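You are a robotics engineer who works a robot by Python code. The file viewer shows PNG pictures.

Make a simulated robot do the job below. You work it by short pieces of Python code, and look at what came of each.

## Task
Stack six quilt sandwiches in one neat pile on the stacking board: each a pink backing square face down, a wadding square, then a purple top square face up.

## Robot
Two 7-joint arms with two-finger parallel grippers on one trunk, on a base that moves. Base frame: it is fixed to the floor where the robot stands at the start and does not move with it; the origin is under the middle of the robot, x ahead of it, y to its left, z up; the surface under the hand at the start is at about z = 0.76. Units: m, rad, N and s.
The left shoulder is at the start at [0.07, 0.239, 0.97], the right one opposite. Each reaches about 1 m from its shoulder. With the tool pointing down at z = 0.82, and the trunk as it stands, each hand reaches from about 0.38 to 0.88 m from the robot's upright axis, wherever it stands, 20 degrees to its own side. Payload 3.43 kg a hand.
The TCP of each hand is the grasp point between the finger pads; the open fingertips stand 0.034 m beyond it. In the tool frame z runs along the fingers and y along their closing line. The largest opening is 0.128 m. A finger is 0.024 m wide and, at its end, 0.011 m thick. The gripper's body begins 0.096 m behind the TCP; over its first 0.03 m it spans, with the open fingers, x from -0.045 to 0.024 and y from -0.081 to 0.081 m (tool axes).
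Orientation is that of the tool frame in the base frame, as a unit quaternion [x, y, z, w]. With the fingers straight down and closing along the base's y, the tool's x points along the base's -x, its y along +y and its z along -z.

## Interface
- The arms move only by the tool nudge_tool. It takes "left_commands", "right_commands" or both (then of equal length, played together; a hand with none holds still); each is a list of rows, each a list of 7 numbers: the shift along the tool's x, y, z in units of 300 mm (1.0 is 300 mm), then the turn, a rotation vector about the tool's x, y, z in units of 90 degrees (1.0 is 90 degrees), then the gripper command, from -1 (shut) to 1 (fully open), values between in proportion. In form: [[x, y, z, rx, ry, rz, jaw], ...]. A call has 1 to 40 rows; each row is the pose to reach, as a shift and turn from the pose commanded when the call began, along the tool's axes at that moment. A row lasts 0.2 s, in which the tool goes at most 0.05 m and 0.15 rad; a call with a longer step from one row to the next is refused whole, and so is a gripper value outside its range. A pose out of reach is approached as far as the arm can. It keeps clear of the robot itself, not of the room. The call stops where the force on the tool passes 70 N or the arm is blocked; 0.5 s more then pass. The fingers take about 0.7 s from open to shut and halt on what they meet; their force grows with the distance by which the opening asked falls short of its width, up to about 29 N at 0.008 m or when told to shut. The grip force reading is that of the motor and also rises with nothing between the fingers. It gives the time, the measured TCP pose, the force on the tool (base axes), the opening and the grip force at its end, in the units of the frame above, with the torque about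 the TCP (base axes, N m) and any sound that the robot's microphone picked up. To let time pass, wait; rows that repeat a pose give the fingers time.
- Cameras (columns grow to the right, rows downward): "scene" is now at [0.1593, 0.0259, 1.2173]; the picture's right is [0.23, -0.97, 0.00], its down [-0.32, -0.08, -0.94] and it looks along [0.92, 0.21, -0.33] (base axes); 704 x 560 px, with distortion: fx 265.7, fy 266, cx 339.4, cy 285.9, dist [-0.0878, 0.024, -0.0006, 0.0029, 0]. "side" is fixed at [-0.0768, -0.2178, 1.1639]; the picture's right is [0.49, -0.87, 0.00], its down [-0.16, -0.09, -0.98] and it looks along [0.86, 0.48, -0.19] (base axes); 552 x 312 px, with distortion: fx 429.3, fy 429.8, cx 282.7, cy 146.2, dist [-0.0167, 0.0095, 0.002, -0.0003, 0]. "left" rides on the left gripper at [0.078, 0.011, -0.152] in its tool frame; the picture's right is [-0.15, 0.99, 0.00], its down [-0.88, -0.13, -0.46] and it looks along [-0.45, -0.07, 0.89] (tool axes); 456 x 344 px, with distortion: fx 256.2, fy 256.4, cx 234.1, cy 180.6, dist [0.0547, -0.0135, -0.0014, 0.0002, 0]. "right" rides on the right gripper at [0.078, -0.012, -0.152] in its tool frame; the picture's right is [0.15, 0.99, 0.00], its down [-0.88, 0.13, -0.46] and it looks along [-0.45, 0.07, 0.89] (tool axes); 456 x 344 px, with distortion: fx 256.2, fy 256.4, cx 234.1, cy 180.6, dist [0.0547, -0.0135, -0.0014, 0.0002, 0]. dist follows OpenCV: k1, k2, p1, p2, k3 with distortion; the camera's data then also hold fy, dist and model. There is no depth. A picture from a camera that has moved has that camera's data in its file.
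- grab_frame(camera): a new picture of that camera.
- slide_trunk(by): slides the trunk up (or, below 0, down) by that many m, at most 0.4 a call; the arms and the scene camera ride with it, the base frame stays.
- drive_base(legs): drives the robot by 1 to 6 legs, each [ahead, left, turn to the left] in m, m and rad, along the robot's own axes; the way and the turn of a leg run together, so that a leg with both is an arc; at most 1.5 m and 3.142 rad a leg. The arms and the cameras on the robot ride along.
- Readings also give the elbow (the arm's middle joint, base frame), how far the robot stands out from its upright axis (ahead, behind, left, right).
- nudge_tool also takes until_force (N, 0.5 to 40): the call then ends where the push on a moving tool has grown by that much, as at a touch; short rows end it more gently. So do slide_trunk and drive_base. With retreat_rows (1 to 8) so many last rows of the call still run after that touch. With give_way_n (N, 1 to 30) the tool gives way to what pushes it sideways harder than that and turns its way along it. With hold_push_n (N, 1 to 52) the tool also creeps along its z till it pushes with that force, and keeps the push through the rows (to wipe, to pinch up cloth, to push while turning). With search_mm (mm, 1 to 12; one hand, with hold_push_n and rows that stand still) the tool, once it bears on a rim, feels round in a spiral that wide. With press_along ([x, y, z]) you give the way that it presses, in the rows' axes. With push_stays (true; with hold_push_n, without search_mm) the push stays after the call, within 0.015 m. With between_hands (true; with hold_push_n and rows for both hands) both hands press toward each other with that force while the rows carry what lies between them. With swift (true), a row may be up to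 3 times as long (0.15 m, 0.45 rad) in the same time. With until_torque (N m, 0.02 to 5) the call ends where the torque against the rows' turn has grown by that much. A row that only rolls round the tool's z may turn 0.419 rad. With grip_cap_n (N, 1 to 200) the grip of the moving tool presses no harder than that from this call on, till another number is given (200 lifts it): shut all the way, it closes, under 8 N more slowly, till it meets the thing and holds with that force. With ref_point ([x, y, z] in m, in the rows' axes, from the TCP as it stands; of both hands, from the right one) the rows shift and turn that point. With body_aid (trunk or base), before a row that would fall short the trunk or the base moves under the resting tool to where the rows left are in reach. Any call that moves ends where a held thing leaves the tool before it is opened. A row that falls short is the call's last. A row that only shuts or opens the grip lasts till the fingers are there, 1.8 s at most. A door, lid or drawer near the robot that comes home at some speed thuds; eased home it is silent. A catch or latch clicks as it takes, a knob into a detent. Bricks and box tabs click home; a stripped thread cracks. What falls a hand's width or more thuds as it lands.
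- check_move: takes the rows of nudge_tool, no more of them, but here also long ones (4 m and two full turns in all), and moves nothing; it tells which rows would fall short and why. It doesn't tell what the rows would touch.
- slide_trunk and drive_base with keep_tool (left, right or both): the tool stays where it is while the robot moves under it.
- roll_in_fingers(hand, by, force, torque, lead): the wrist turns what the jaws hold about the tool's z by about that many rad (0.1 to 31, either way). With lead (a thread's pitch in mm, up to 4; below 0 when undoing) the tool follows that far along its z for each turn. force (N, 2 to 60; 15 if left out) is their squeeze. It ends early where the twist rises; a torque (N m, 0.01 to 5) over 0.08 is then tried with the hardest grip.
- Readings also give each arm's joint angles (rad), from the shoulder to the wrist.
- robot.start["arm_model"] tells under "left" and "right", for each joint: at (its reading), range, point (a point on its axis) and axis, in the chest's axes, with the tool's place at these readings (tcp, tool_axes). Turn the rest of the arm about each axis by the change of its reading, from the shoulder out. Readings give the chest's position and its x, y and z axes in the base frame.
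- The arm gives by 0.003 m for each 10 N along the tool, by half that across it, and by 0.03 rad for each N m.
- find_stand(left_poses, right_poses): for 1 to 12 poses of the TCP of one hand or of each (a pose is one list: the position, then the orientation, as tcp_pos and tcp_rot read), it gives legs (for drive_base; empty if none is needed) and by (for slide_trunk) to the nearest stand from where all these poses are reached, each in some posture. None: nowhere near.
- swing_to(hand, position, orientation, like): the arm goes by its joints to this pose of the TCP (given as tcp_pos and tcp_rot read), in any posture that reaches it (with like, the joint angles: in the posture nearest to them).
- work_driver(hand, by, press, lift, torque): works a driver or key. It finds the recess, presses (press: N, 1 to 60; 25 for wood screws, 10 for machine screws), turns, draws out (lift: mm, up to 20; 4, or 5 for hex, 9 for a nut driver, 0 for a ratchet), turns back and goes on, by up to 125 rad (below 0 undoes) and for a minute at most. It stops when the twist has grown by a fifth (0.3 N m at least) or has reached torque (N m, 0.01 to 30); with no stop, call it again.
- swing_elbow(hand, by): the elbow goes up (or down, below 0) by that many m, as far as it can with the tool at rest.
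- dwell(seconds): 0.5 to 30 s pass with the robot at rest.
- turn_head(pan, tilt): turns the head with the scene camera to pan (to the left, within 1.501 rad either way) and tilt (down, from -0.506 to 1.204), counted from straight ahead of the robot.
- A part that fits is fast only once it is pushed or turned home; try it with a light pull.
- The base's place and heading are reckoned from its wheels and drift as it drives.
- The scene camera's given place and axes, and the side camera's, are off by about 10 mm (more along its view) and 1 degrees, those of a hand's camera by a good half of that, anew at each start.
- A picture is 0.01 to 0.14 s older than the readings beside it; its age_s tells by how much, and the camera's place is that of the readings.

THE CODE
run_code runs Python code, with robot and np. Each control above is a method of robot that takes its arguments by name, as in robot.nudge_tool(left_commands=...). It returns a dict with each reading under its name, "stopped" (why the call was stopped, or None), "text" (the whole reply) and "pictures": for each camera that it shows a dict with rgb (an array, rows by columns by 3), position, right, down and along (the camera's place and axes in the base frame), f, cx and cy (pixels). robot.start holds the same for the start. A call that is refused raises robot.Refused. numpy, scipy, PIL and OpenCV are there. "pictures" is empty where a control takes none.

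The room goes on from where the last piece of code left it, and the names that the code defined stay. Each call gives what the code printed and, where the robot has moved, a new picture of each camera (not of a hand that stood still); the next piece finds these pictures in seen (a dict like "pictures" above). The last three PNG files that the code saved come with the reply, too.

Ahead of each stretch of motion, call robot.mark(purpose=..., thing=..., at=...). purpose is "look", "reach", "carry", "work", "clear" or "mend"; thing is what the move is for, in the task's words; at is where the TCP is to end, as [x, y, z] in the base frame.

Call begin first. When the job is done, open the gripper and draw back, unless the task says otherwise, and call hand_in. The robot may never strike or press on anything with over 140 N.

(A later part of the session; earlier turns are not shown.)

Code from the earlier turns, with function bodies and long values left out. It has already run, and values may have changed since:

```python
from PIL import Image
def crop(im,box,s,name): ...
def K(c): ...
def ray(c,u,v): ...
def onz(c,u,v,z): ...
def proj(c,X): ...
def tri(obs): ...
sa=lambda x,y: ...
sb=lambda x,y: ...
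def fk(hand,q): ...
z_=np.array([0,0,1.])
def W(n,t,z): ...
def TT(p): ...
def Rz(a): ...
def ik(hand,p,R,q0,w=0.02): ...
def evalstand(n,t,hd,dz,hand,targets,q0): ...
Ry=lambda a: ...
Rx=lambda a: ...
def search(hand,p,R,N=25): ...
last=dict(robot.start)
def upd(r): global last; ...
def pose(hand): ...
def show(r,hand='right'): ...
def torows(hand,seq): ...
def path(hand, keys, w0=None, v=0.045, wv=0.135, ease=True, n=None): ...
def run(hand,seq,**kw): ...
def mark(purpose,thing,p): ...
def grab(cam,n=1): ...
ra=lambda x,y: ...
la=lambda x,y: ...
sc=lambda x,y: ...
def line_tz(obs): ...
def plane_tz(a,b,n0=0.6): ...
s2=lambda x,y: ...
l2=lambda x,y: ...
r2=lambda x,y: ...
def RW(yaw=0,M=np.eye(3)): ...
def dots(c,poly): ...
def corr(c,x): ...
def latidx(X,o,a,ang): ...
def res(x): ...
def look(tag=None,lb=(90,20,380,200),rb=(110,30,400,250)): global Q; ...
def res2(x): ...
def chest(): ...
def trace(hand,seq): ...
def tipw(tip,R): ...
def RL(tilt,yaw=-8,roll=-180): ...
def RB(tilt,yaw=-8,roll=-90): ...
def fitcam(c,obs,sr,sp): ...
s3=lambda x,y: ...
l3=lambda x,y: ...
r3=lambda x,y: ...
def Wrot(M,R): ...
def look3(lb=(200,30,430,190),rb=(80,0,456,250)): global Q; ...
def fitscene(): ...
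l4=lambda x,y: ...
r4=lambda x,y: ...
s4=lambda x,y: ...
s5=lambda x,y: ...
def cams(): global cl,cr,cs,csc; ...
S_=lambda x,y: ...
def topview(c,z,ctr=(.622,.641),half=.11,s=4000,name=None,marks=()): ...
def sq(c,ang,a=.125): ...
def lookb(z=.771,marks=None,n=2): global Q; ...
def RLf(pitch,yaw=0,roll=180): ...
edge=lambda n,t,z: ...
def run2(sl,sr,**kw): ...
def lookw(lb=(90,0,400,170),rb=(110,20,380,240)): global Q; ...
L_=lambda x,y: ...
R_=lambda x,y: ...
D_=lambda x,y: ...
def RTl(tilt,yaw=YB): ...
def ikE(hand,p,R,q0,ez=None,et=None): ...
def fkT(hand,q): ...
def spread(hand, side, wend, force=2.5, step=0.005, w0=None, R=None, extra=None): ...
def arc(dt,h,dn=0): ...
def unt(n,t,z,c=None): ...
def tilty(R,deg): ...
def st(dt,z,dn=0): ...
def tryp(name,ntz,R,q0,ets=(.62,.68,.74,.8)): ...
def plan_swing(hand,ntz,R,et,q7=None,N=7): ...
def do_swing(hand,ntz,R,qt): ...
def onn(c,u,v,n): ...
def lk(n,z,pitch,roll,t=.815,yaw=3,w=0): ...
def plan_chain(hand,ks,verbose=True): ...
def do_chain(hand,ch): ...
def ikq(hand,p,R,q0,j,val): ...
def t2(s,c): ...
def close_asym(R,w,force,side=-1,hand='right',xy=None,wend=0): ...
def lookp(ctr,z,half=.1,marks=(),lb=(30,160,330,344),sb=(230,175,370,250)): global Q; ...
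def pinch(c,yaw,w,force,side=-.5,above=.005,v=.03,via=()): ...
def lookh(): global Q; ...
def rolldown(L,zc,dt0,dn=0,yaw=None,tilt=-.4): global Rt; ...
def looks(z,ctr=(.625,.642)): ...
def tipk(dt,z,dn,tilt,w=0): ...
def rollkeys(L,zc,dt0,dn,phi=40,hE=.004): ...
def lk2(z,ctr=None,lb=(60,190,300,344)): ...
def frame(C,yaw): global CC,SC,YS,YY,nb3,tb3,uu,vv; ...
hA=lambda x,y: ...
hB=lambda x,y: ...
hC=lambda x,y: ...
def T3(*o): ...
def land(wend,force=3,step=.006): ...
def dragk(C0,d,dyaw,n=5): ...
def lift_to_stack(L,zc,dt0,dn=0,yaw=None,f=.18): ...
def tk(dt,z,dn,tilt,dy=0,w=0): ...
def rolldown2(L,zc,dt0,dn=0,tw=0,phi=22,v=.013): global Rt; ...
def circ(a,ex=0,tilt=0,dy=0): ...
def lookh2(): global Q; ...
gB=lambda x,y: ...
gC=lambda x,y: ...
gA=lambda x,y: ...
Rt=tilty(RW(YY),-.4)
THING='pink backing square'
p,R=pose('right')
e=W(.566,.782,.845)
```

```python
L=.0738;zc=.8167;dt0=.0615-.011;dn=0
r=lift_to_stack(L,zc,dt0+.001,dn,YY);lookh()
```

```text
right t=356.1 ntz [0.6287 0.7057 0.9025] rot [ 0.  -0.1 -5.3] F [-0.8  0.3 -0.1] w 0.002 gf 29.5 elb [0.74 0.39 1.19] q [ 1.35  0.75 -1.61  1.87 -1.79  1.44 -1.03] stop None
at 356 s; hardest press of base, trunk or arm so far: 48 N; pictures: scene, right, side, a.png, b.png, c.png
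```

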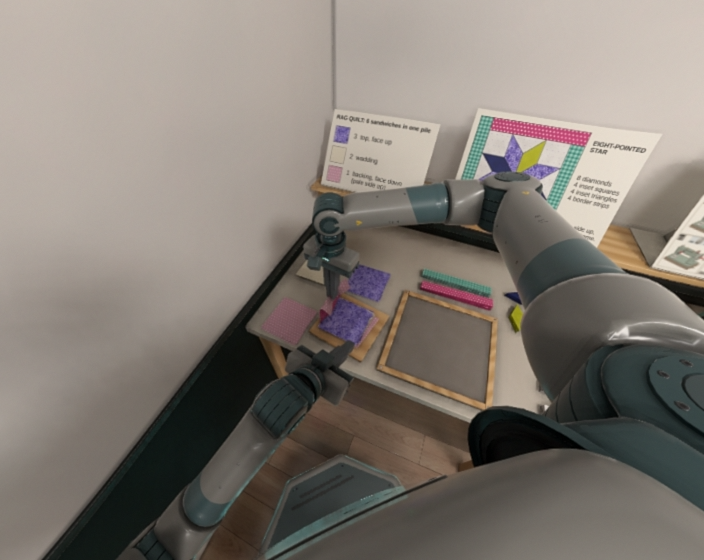

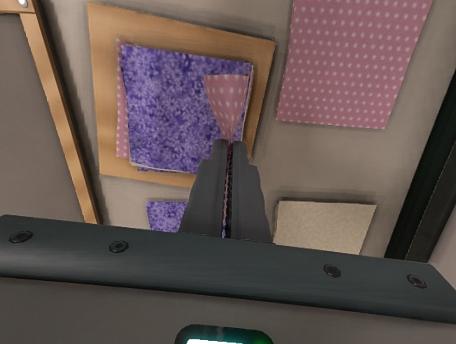

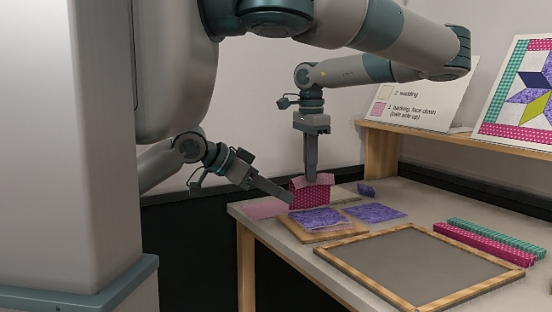

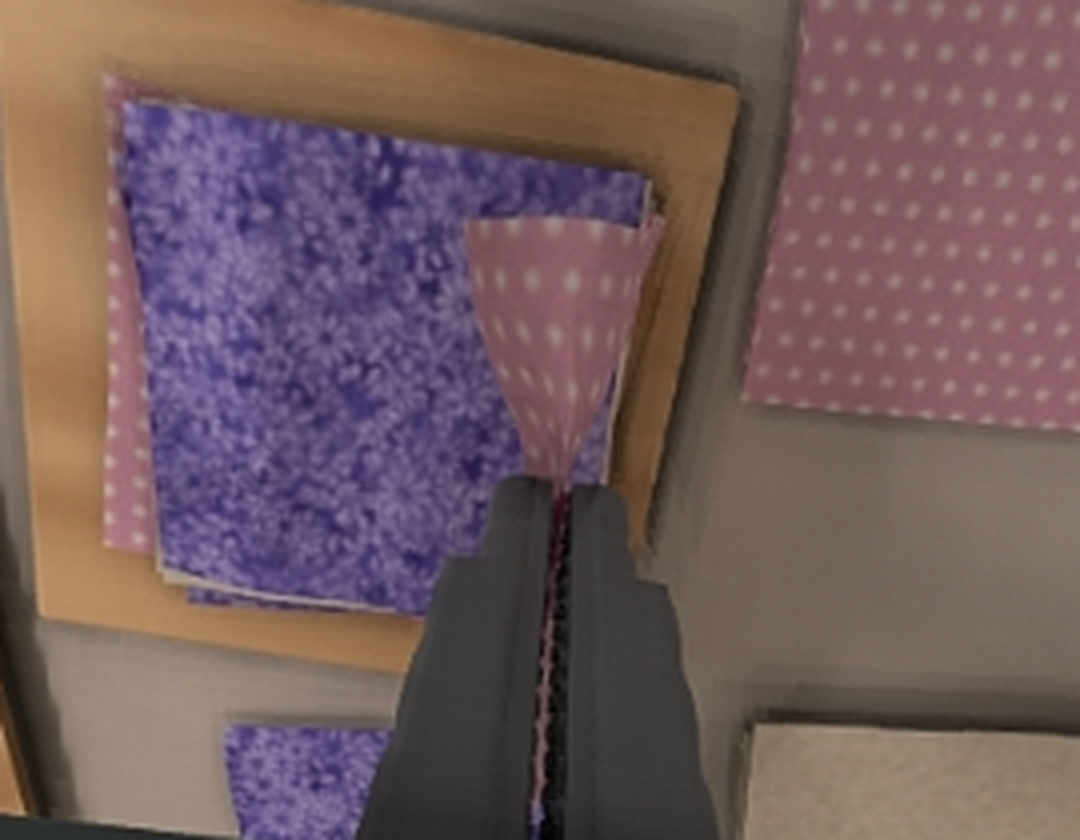

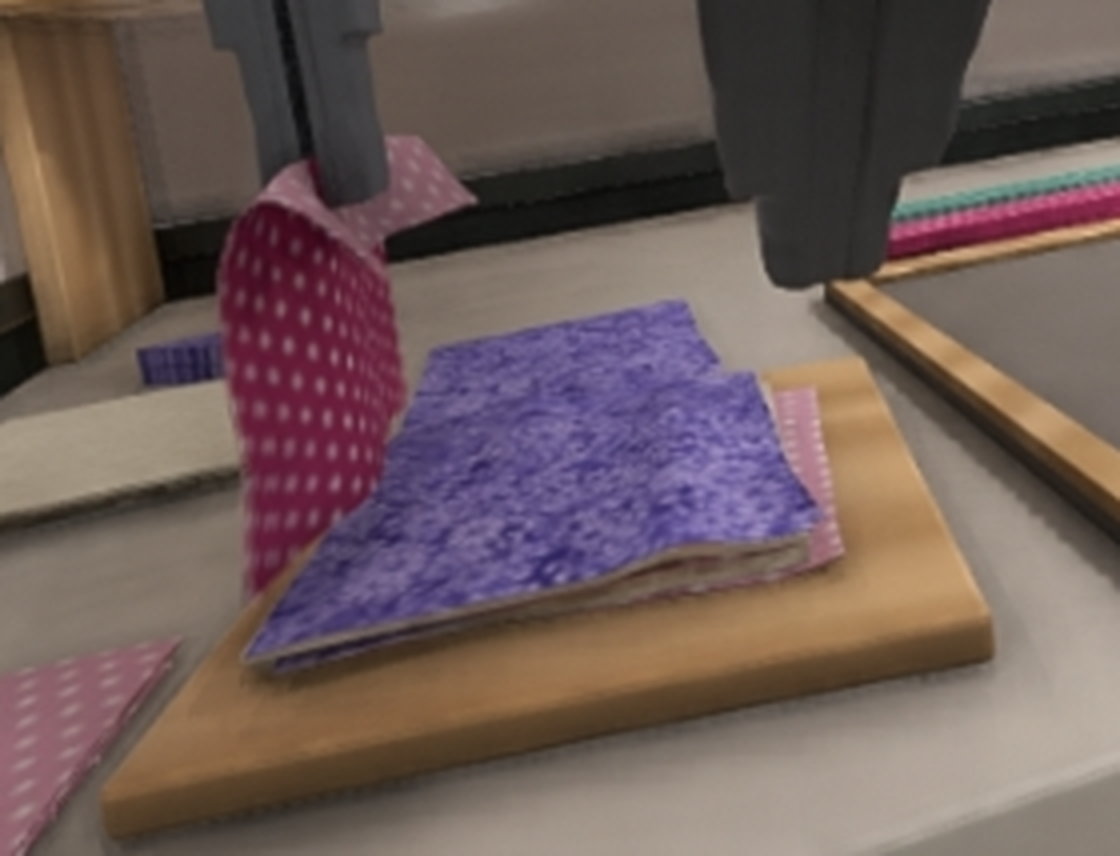

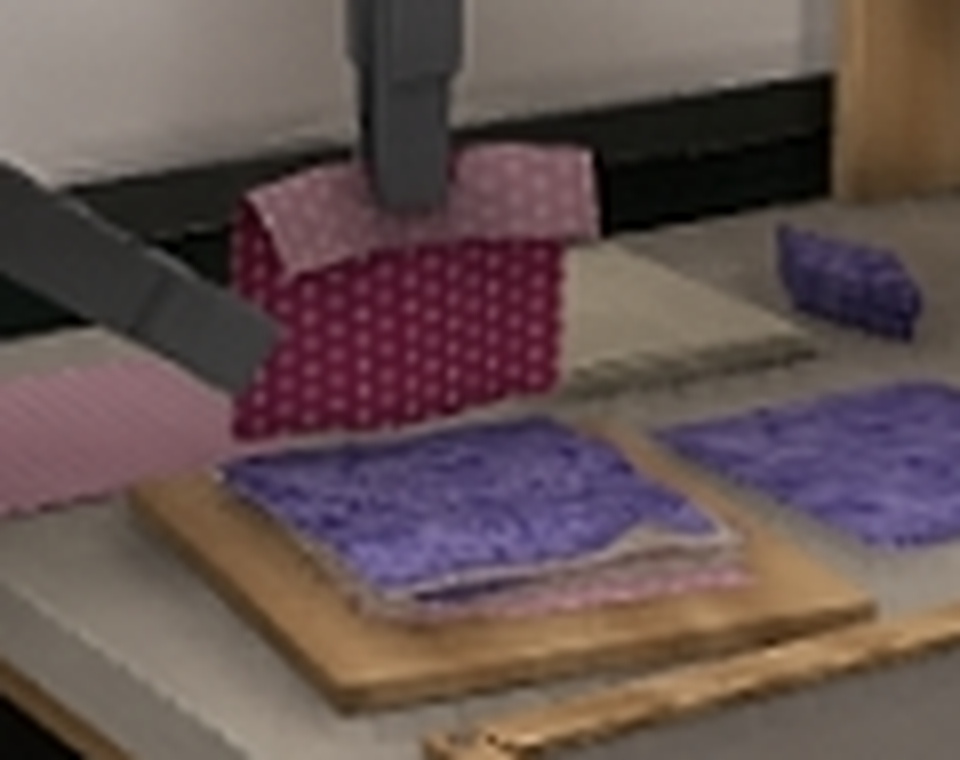

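```python
T3(hA(664,216),hB(248,597),hC(233,441));T3(hB(405,400),hC(560,385));T3(hA(647,176),hB(245,657));print(sq(CC,YY,.123), TT(st(dt0,0,0)))
```

```text
[0.5775 0.7237 0.7879] [0.0019, 0.0024, 0.0012]
[0.6959 0.7066 0.7912] [0.0011, 0.0011]
[0.5696 0.7212 0.7794] [0.0002, 0.0002]
[[0.6911 0.7083]
 [0.6793 0.5859]
 [0.5569 0.5977]
 [0.5687 0.7201]] [0.6288 0.7033 0.    ]
at 356 s; hardest press of base, trunk or arm so far: 48 N; pictures: none, as the robot has not moved
```

```python
def rolldown3(L,zc,dt0,dn=0,x0=0,tw=0,dn0=0,v=.012,hend=.006):
    global Rt
    Rt=tilty(RW(YY),-.4);zs=zc-.034;k=L/.0735
    kk=[(x0,L+.007,1),(x0+.001,L+.0015,1),(max(.013*k,x0+.013),.0725*k-max(x0,0)*.25,.85),(max(.031*k,x0+.028),.0645*k-max(x0,0)*.3,.5),(.048*k,.051*k,.2),(.062*k,.035*k,0),(L-.001,.017,0),(L,.010,0),(L,hend,0)]
    return run('right',path('right',[tk(dt0-x,zs+h,dn+dn0*g,0,tw*g) for x,h,g in kk],w0=0,v=v,wv=.07))
r=rolldown3(L,zc,dt0,dn,x0=.005,tw=2,dn0=-.004);lk2(.782)
```

```text
right t=359.1 ntz [0.622  0.6301 0.8222] rot [ 0.2  0.2 -5.4] F [-0.5 -0.1 -1.2] w 0.002 gf 29.2 elb [0.74 0.33 1.16] q [ 1.22  0.88 -1.69  1.98 -1.95  1.31 -1.  ] stop None
at 359 s; hardest press of base, trunk or arm so far: 48 N; pictures: scene, right, side, a.png, b.png, c.png
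```

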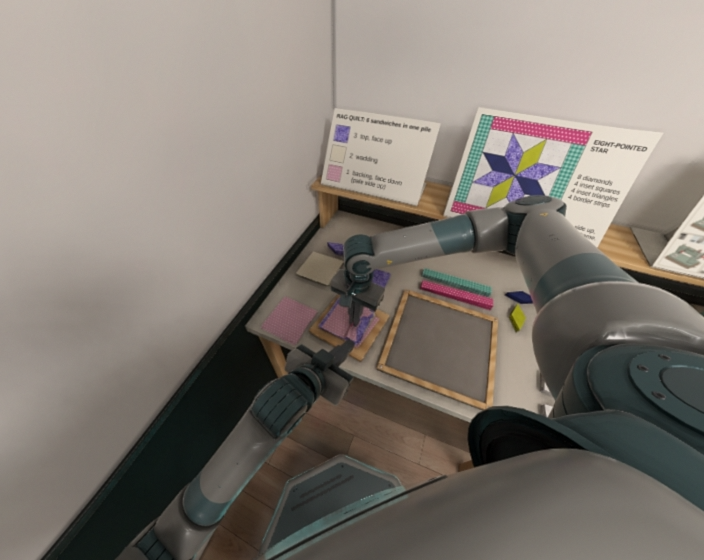

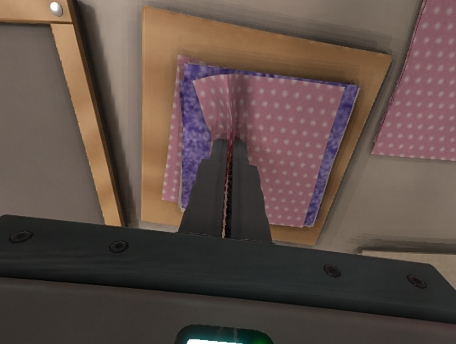

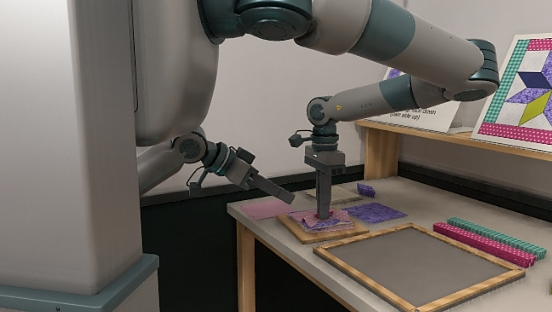

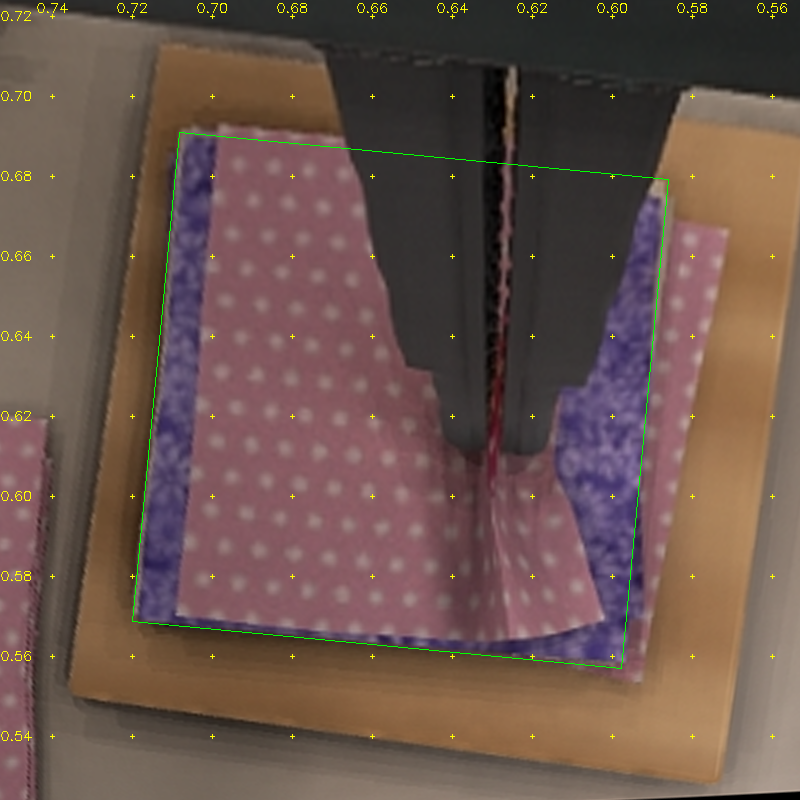

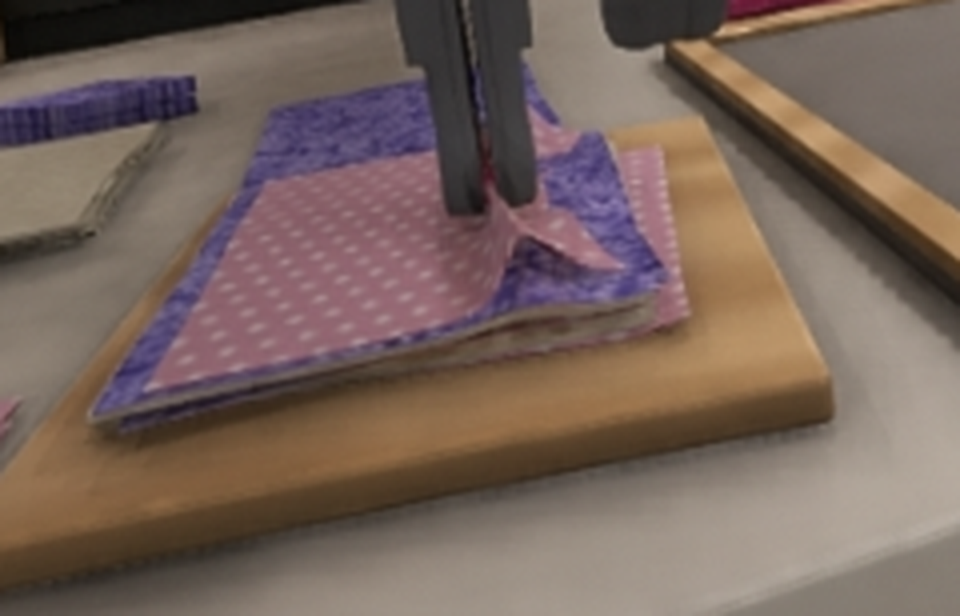

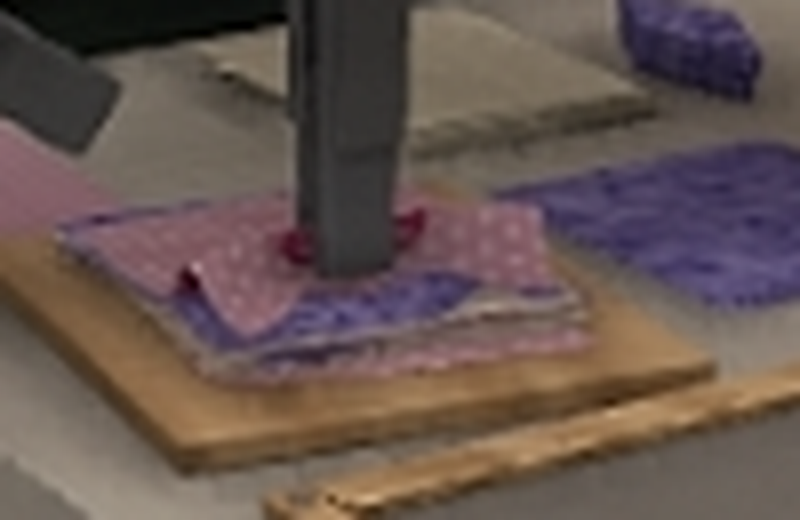

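```python
def land2(wend,back=.011,dnb=0,force=3,step=.006):
    p,R=pose('right');mark('work',THING,p-R[:,1]*(wend/2-back)-z_*.005)
    r=run('right',[(p-z_*.010,Rt,0)],until_force=1.5)
    print('contact',TT(r['right_tcp_pos'])[2],'expected',zc)
    if TT(r['right_tcp_pos'])[2]>zc+.003: print('HIGH CONTACT');return r
    p0,_=pose('right');pe=p0-Rt[:,1]*(wend-last['right_width'])/2
    ex=[(pe+(Rt[:,1]*back+W(*uu)*dnb)*f,Rt,wend) for f in (.15,.5,.85,1)] if back else None
    return spread('right',-1,wend,force=force,step=step,R=Rt,extra=ex)
r=land2(.040,back=.012,dnb=.001);lk2(.782)
```

```text
right t=360.3 ntz [0.622  0.6294 0.8163] rot [-0.4  0.  -5.6] F [-0.5  0.2  1. ] w 0.002 gf 28.9 elb [0.74 0.33 1.16] q [ 1.21  0.87 -1.7   1.97 -1.95  1.31 -1.  ] stop stopped in row 1 (right hand): the force on the tool changed by as much as was asked; the commanded pose now lies on the row's line, as far along as the tool got
contact 0.8163 expected 0.8167
right t=363.2 ntz [0.6222 0.6211 0.8159] rot [-0.6  0.1 -5.6] F [-0.9 -0.1  4.3] w 0.0397 gf 0.1 elb [0.74 0.32 1.16] q [ 1.2   0.88 -1.7   1.98 -1.96  1.31 -1.  ] stop None
at 363 s; hardest press of base, trunk or arm so far: 48 N; pictures: scene, right, side, a.png, b.png, c.png
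```

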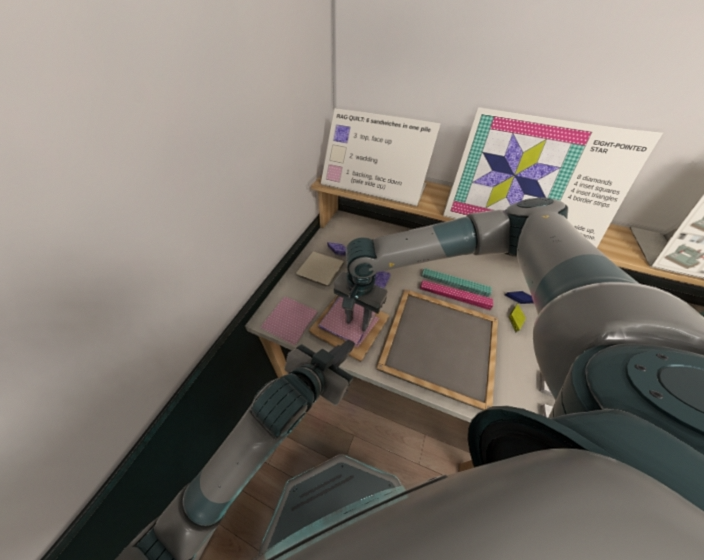

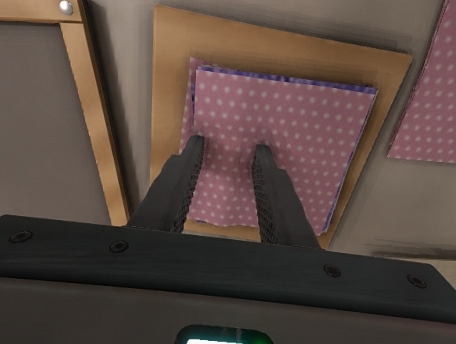

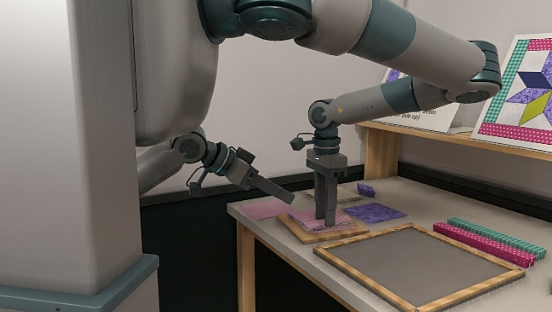

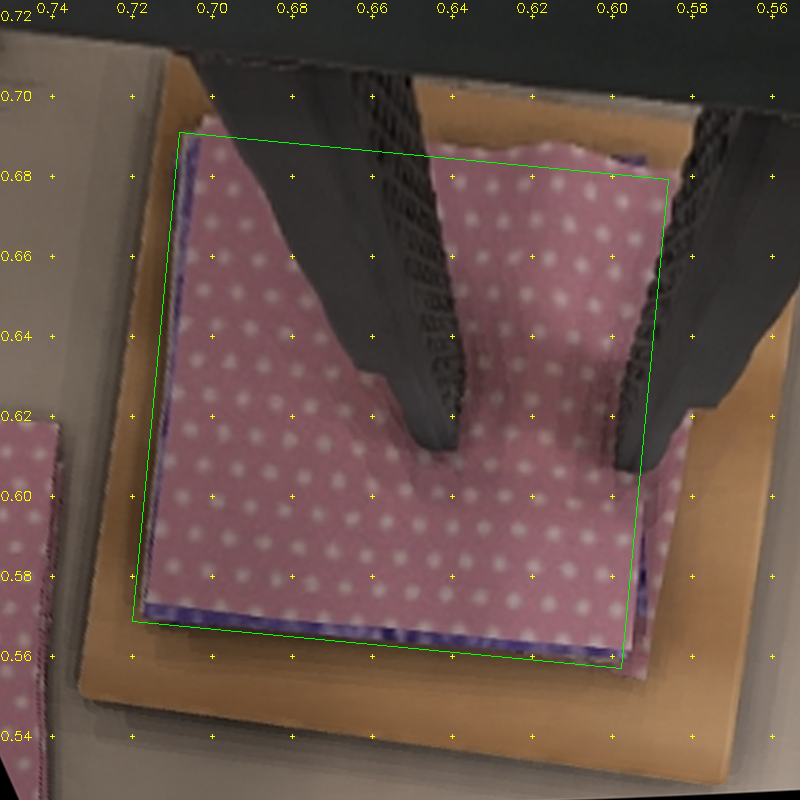

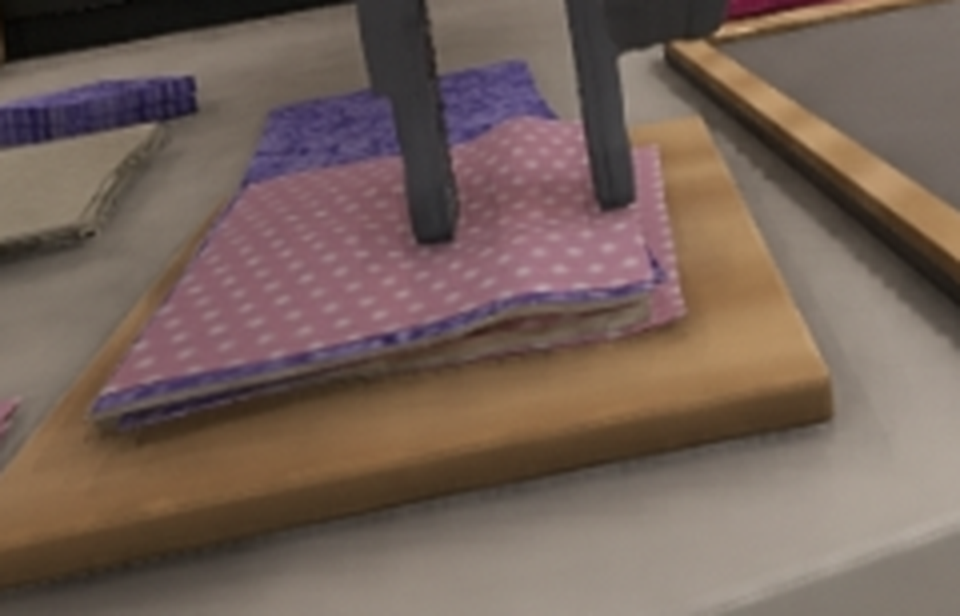

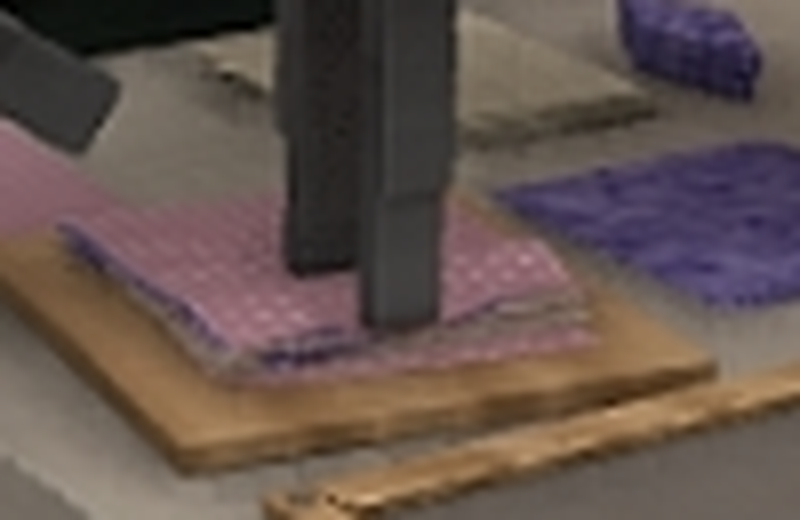

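```python
def go_wad(c=(.79,.806),yaw=1):
    global THING
    THING='wadding square';p,R=pose('right');mark('reach',THING,W(c[0],c[1],.803))
    r=run('right',path('right',[(p+z_*.022,R,last['right_width']+.002),(W(.70,.70,.864),RW(-3),.048),(W(c[0],c[1],.848),RW(yaw),.048)],v=.038))
def go_pur(c=(.803,.632),yaw=1.5):
    global THING
    THING='purple top square';p,R=pose('right');mark('reach',THING,W(c[0],c[1],.797))
    r=run('right',path('right',[(p+z_*.022,R,last['right_width']+.001),(W(.71,.628,p[2]+.034),RW(-3),.042),(W(c[0],c[1],.842),RW(yaw),.042)],v=.038))
def go_pink(c=(.563,.793),yaw=-3):
    global THING
    THING='pink backing square';p,R=pose('right');mark('reach',THING,W(c[0],c[1],.796))
    r=run('right',path('right',[(p+z_*.022,R,last['right_width']+.001),(W(.60,.71,p[2]+.034),RW(-4),.042),(W(c[0],c[1],.842),RW(yaw),.042)],v=.038))
go_wad();lookp((.787,.82),.771,lb=(0,170,300,344))
```

```text
right t=365.6 ntz [0.7908 0.8053 0.8474] rot [ 0.2 -0.4  0.9] F [-0.4 -0.1 -0.1] w 0.0476 gf 0.0 elb [0.7  0.48 1.17] q [ 1.33  0.51 -1.6   1.03 -1.69  1.33 -1.74] stop None
at 366 s; hardest press of base, trunk or arm so far: 48 N; pictures: scene, right, side, a.png, b.png, c.png
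```

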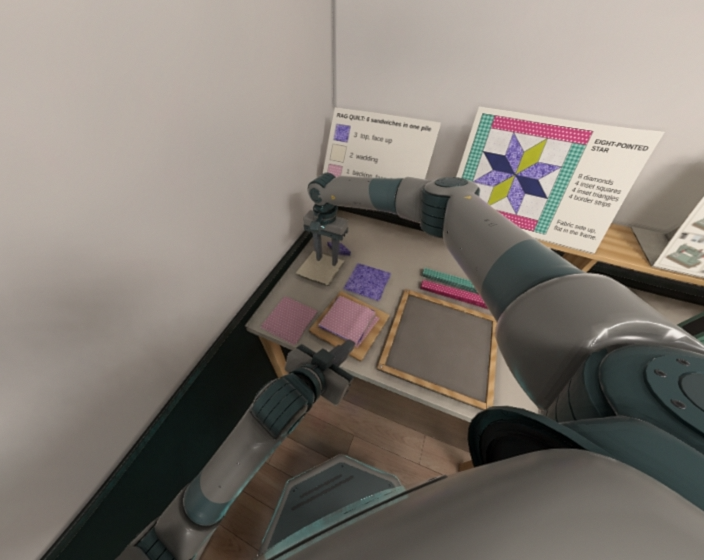

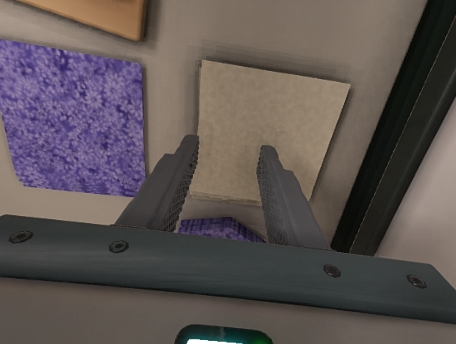

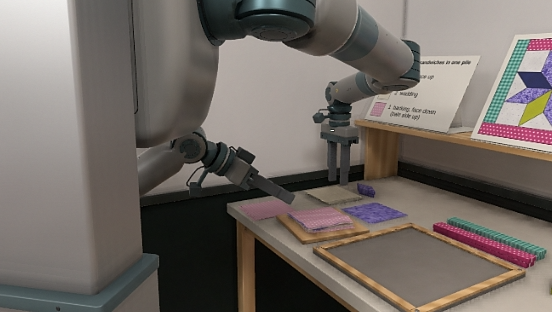

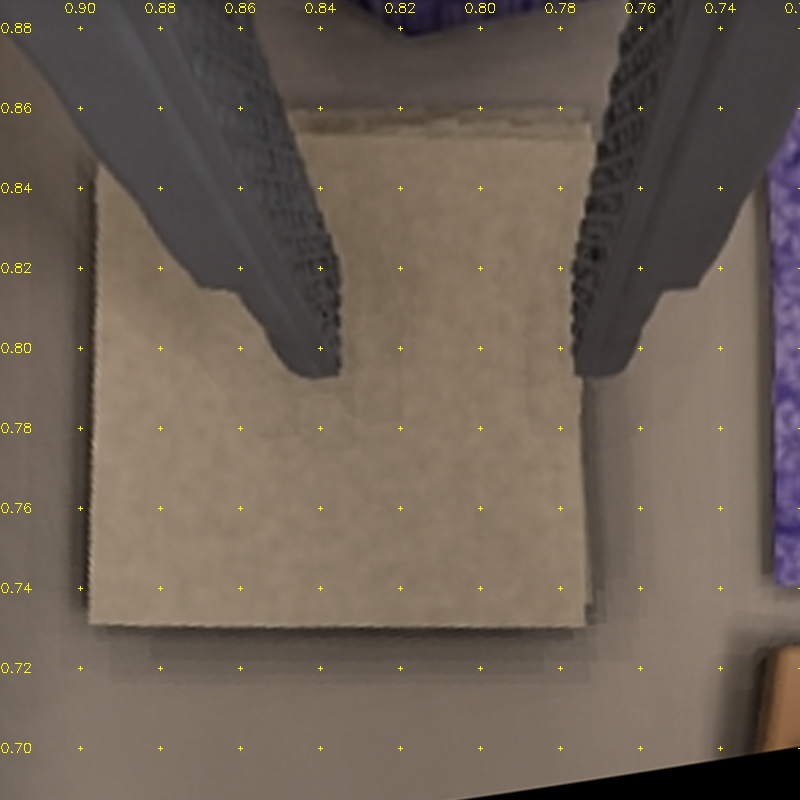

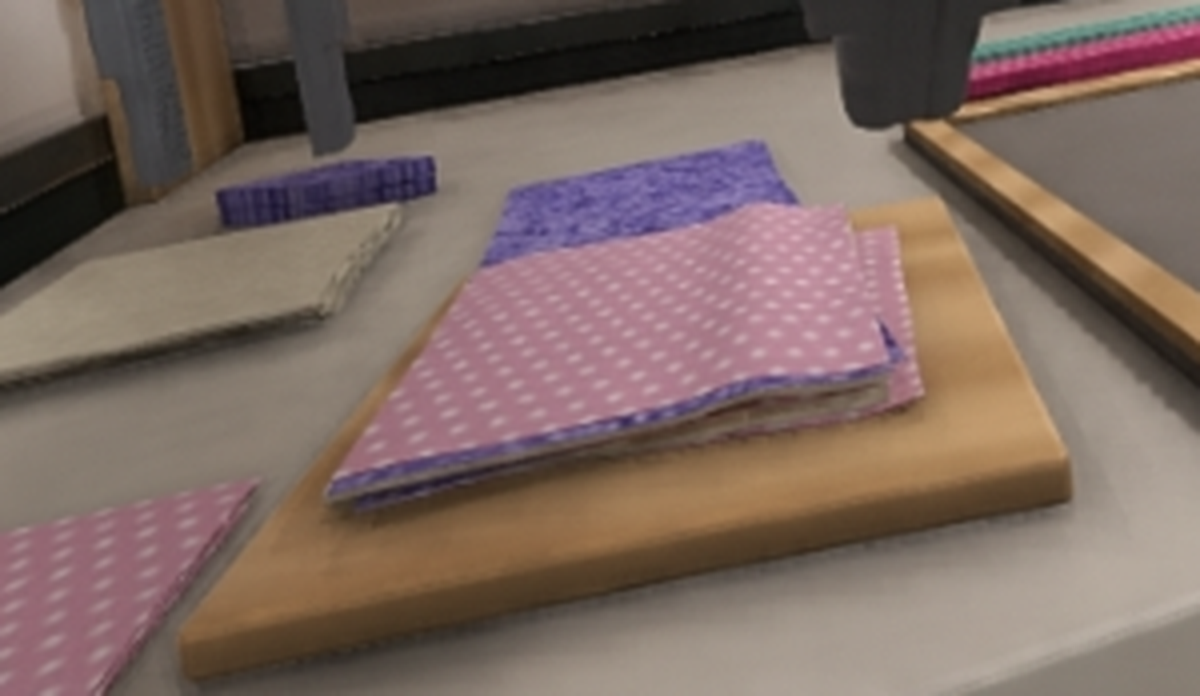

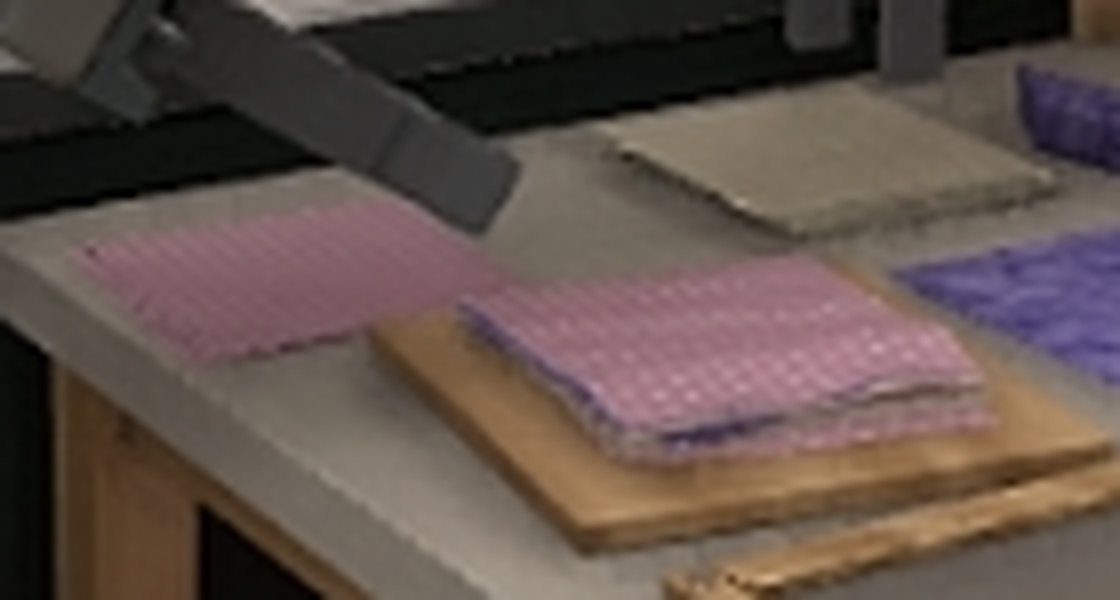

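```python
r=pinch((.7917,.8085,.8052),-.7,.048,3,side=-.5)
lookp((.787,.82),.771,lb=(0,170,300,344))
```

```text
right t=366.8 ntz [0.791  0.8091 0.8101] rot [ 0.   0.4 -0.4] F [ 0.3  0.7 -0.2] w 0.0476 gf 0.0 elb [0.69 0.5  1.15] q [ 1.28  0.46 -1.6   0.92 -1.68  1.28 -1.78] stop None
right t=368.0 ntz [0.791  0.8098 0.8059] rot [ 0.3 -0.  -0.8] F [0.2 0.1 1.5] w 0.0476 gf 0.0 elb [0.69 0.5  1.15] q [ 1.27  0.46 -1.6   0.92 -1.69  1.27 -1.76] stop stopped in row 1 (right hand): the force on the tool changed by as much as was asked; the commanded pose now lies on the row's line, as far along as the tool got
right t=374.9 ntz [0.7924 0.8195 0.8055] rot [-0.2  0.3 -0.6] F [-0.5 -0.4  3.6] w 0.0072 gf 9.1 elb [0.68 0.51 1.14] q [ 1.27  0.42 -1.6   0.85 -1.68  1.28 -1.8 ] stop None
at 375 s; hardest press of base, trunk or arm so far: 48 N; pictures: scene, right, side, a.png, b.png, c.png
```

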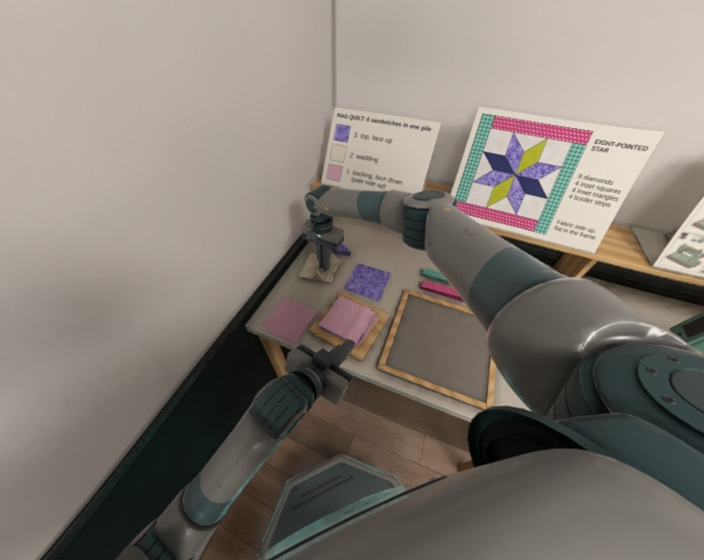

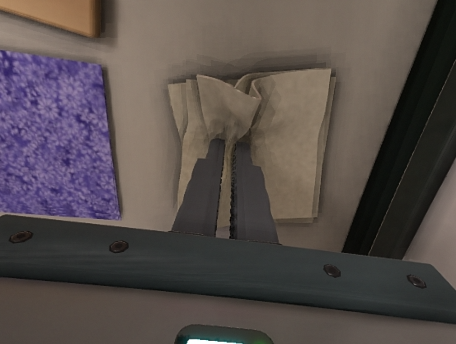

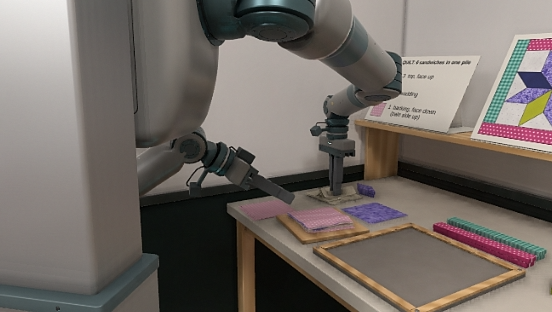

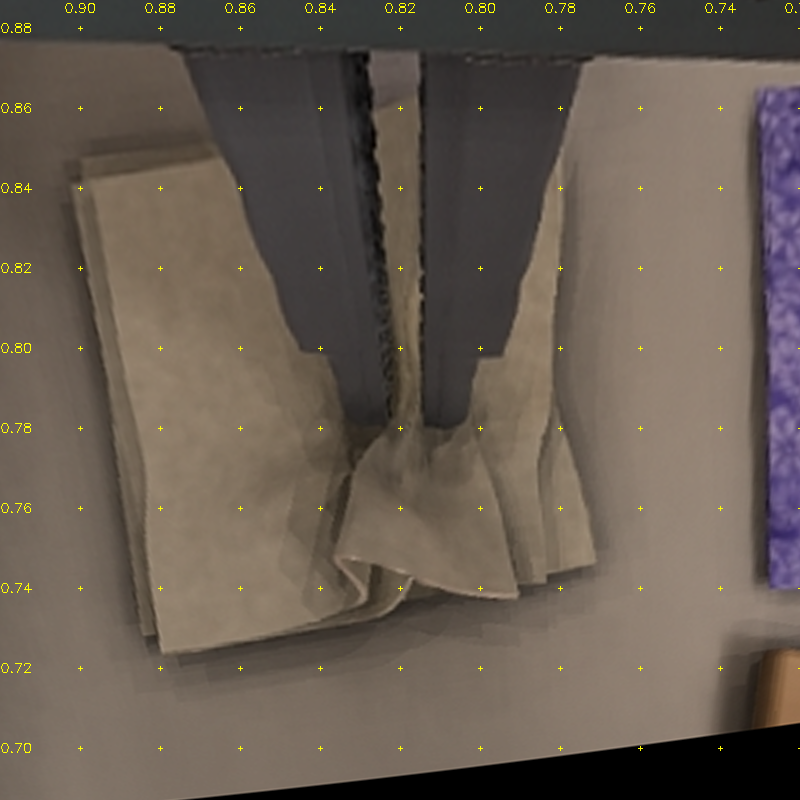

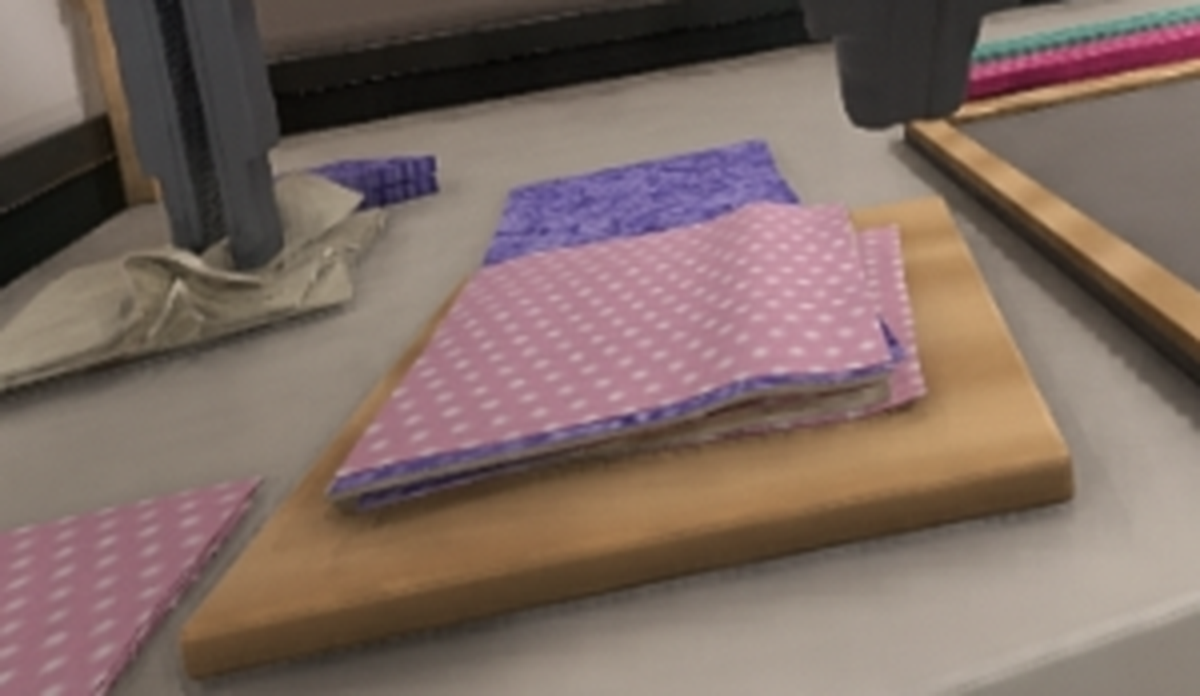

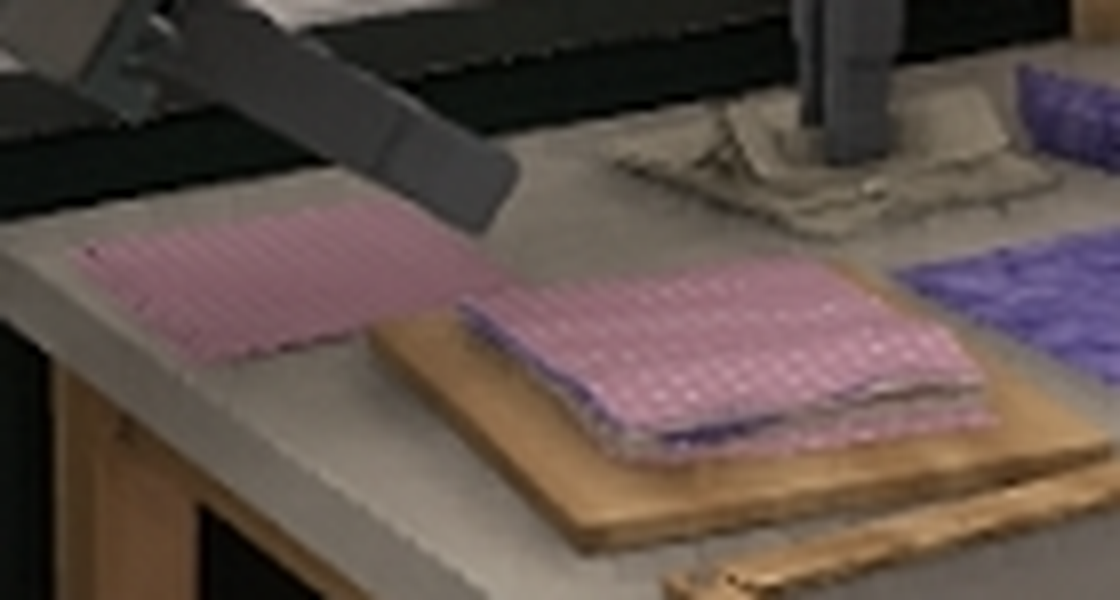

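```python
print(r['text'][:1500])
Q={k:grab(k,4) for k in ['right','left','side']};cams()
crop(Q['right']['rgb'],(160,50,340,230),6,'a.png')
Image.fromarray(Q['left']['rgb']).rotate(180).crop((0,195,110,275)).resize((1210,880),Image.BICUBIC).save('b.png');crop(Q['side']['rgb'],(300,178,370,212),16,'c.png')
```

```text
time_s: 374.9
left_tcp_pos: [0.7294, 0.2524, 0.882]
left_tcp_rot: [0.299, 0.825, -0.163, 0.45]
left_force: [0.5, 1.1, -0.1]
left_torque: [0.04, -0.01, 0.02]
left_width: 0.0
left_gripper_force: 23.0
left_joint angles: [0.237, 0.143, -1.08, 2.192, 0.113, -1.176, 0.215]
left_elbow: [0.3891, 0.6134, 0.8497]
right_tcp_pos: [1.1063, 0.2751, 0.8055]
right_tcp_rot: [0.281, 0.96, -0.001, -0.003]
right_force: [-0.6, -0.1, 3.6]
right_torque: [-0.02, 0.05, 0.03]
right_width: 0.0072
right_gripper_force: 9.1
right_joint angles: [1.274, 0.419, -1.597, 0.848, -1.677, 1.285, -1.805]
right_elbow: [0.8517, 0.0742, 1.1448]
right joints allow a turn about the tool's z of: [4.887, -1.047]
trunk travel left (down, up): [-0.744, 0.196]
robot x, y, heading: [0.2996, 0.3002, 0.322]
stands out: [0.829, 0.299, 0.356, 0.455]
chest position: [0.2998, 0.297, 1.2643]
chest axes: [[0.9496, 0.3135, -0.0034], [-0.3135, 0.9496, 0.0008], [0.0034, 0.0003, 1.0]]
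head pan, tilt: [-0.452, 0.848]
hardest press of base, trunk or arm so far: 48 N
stops so far: 2
at 375 s; hardest press of base, trunk or arm so far: 48 N; pictures: a.png, b.png, c.png
```

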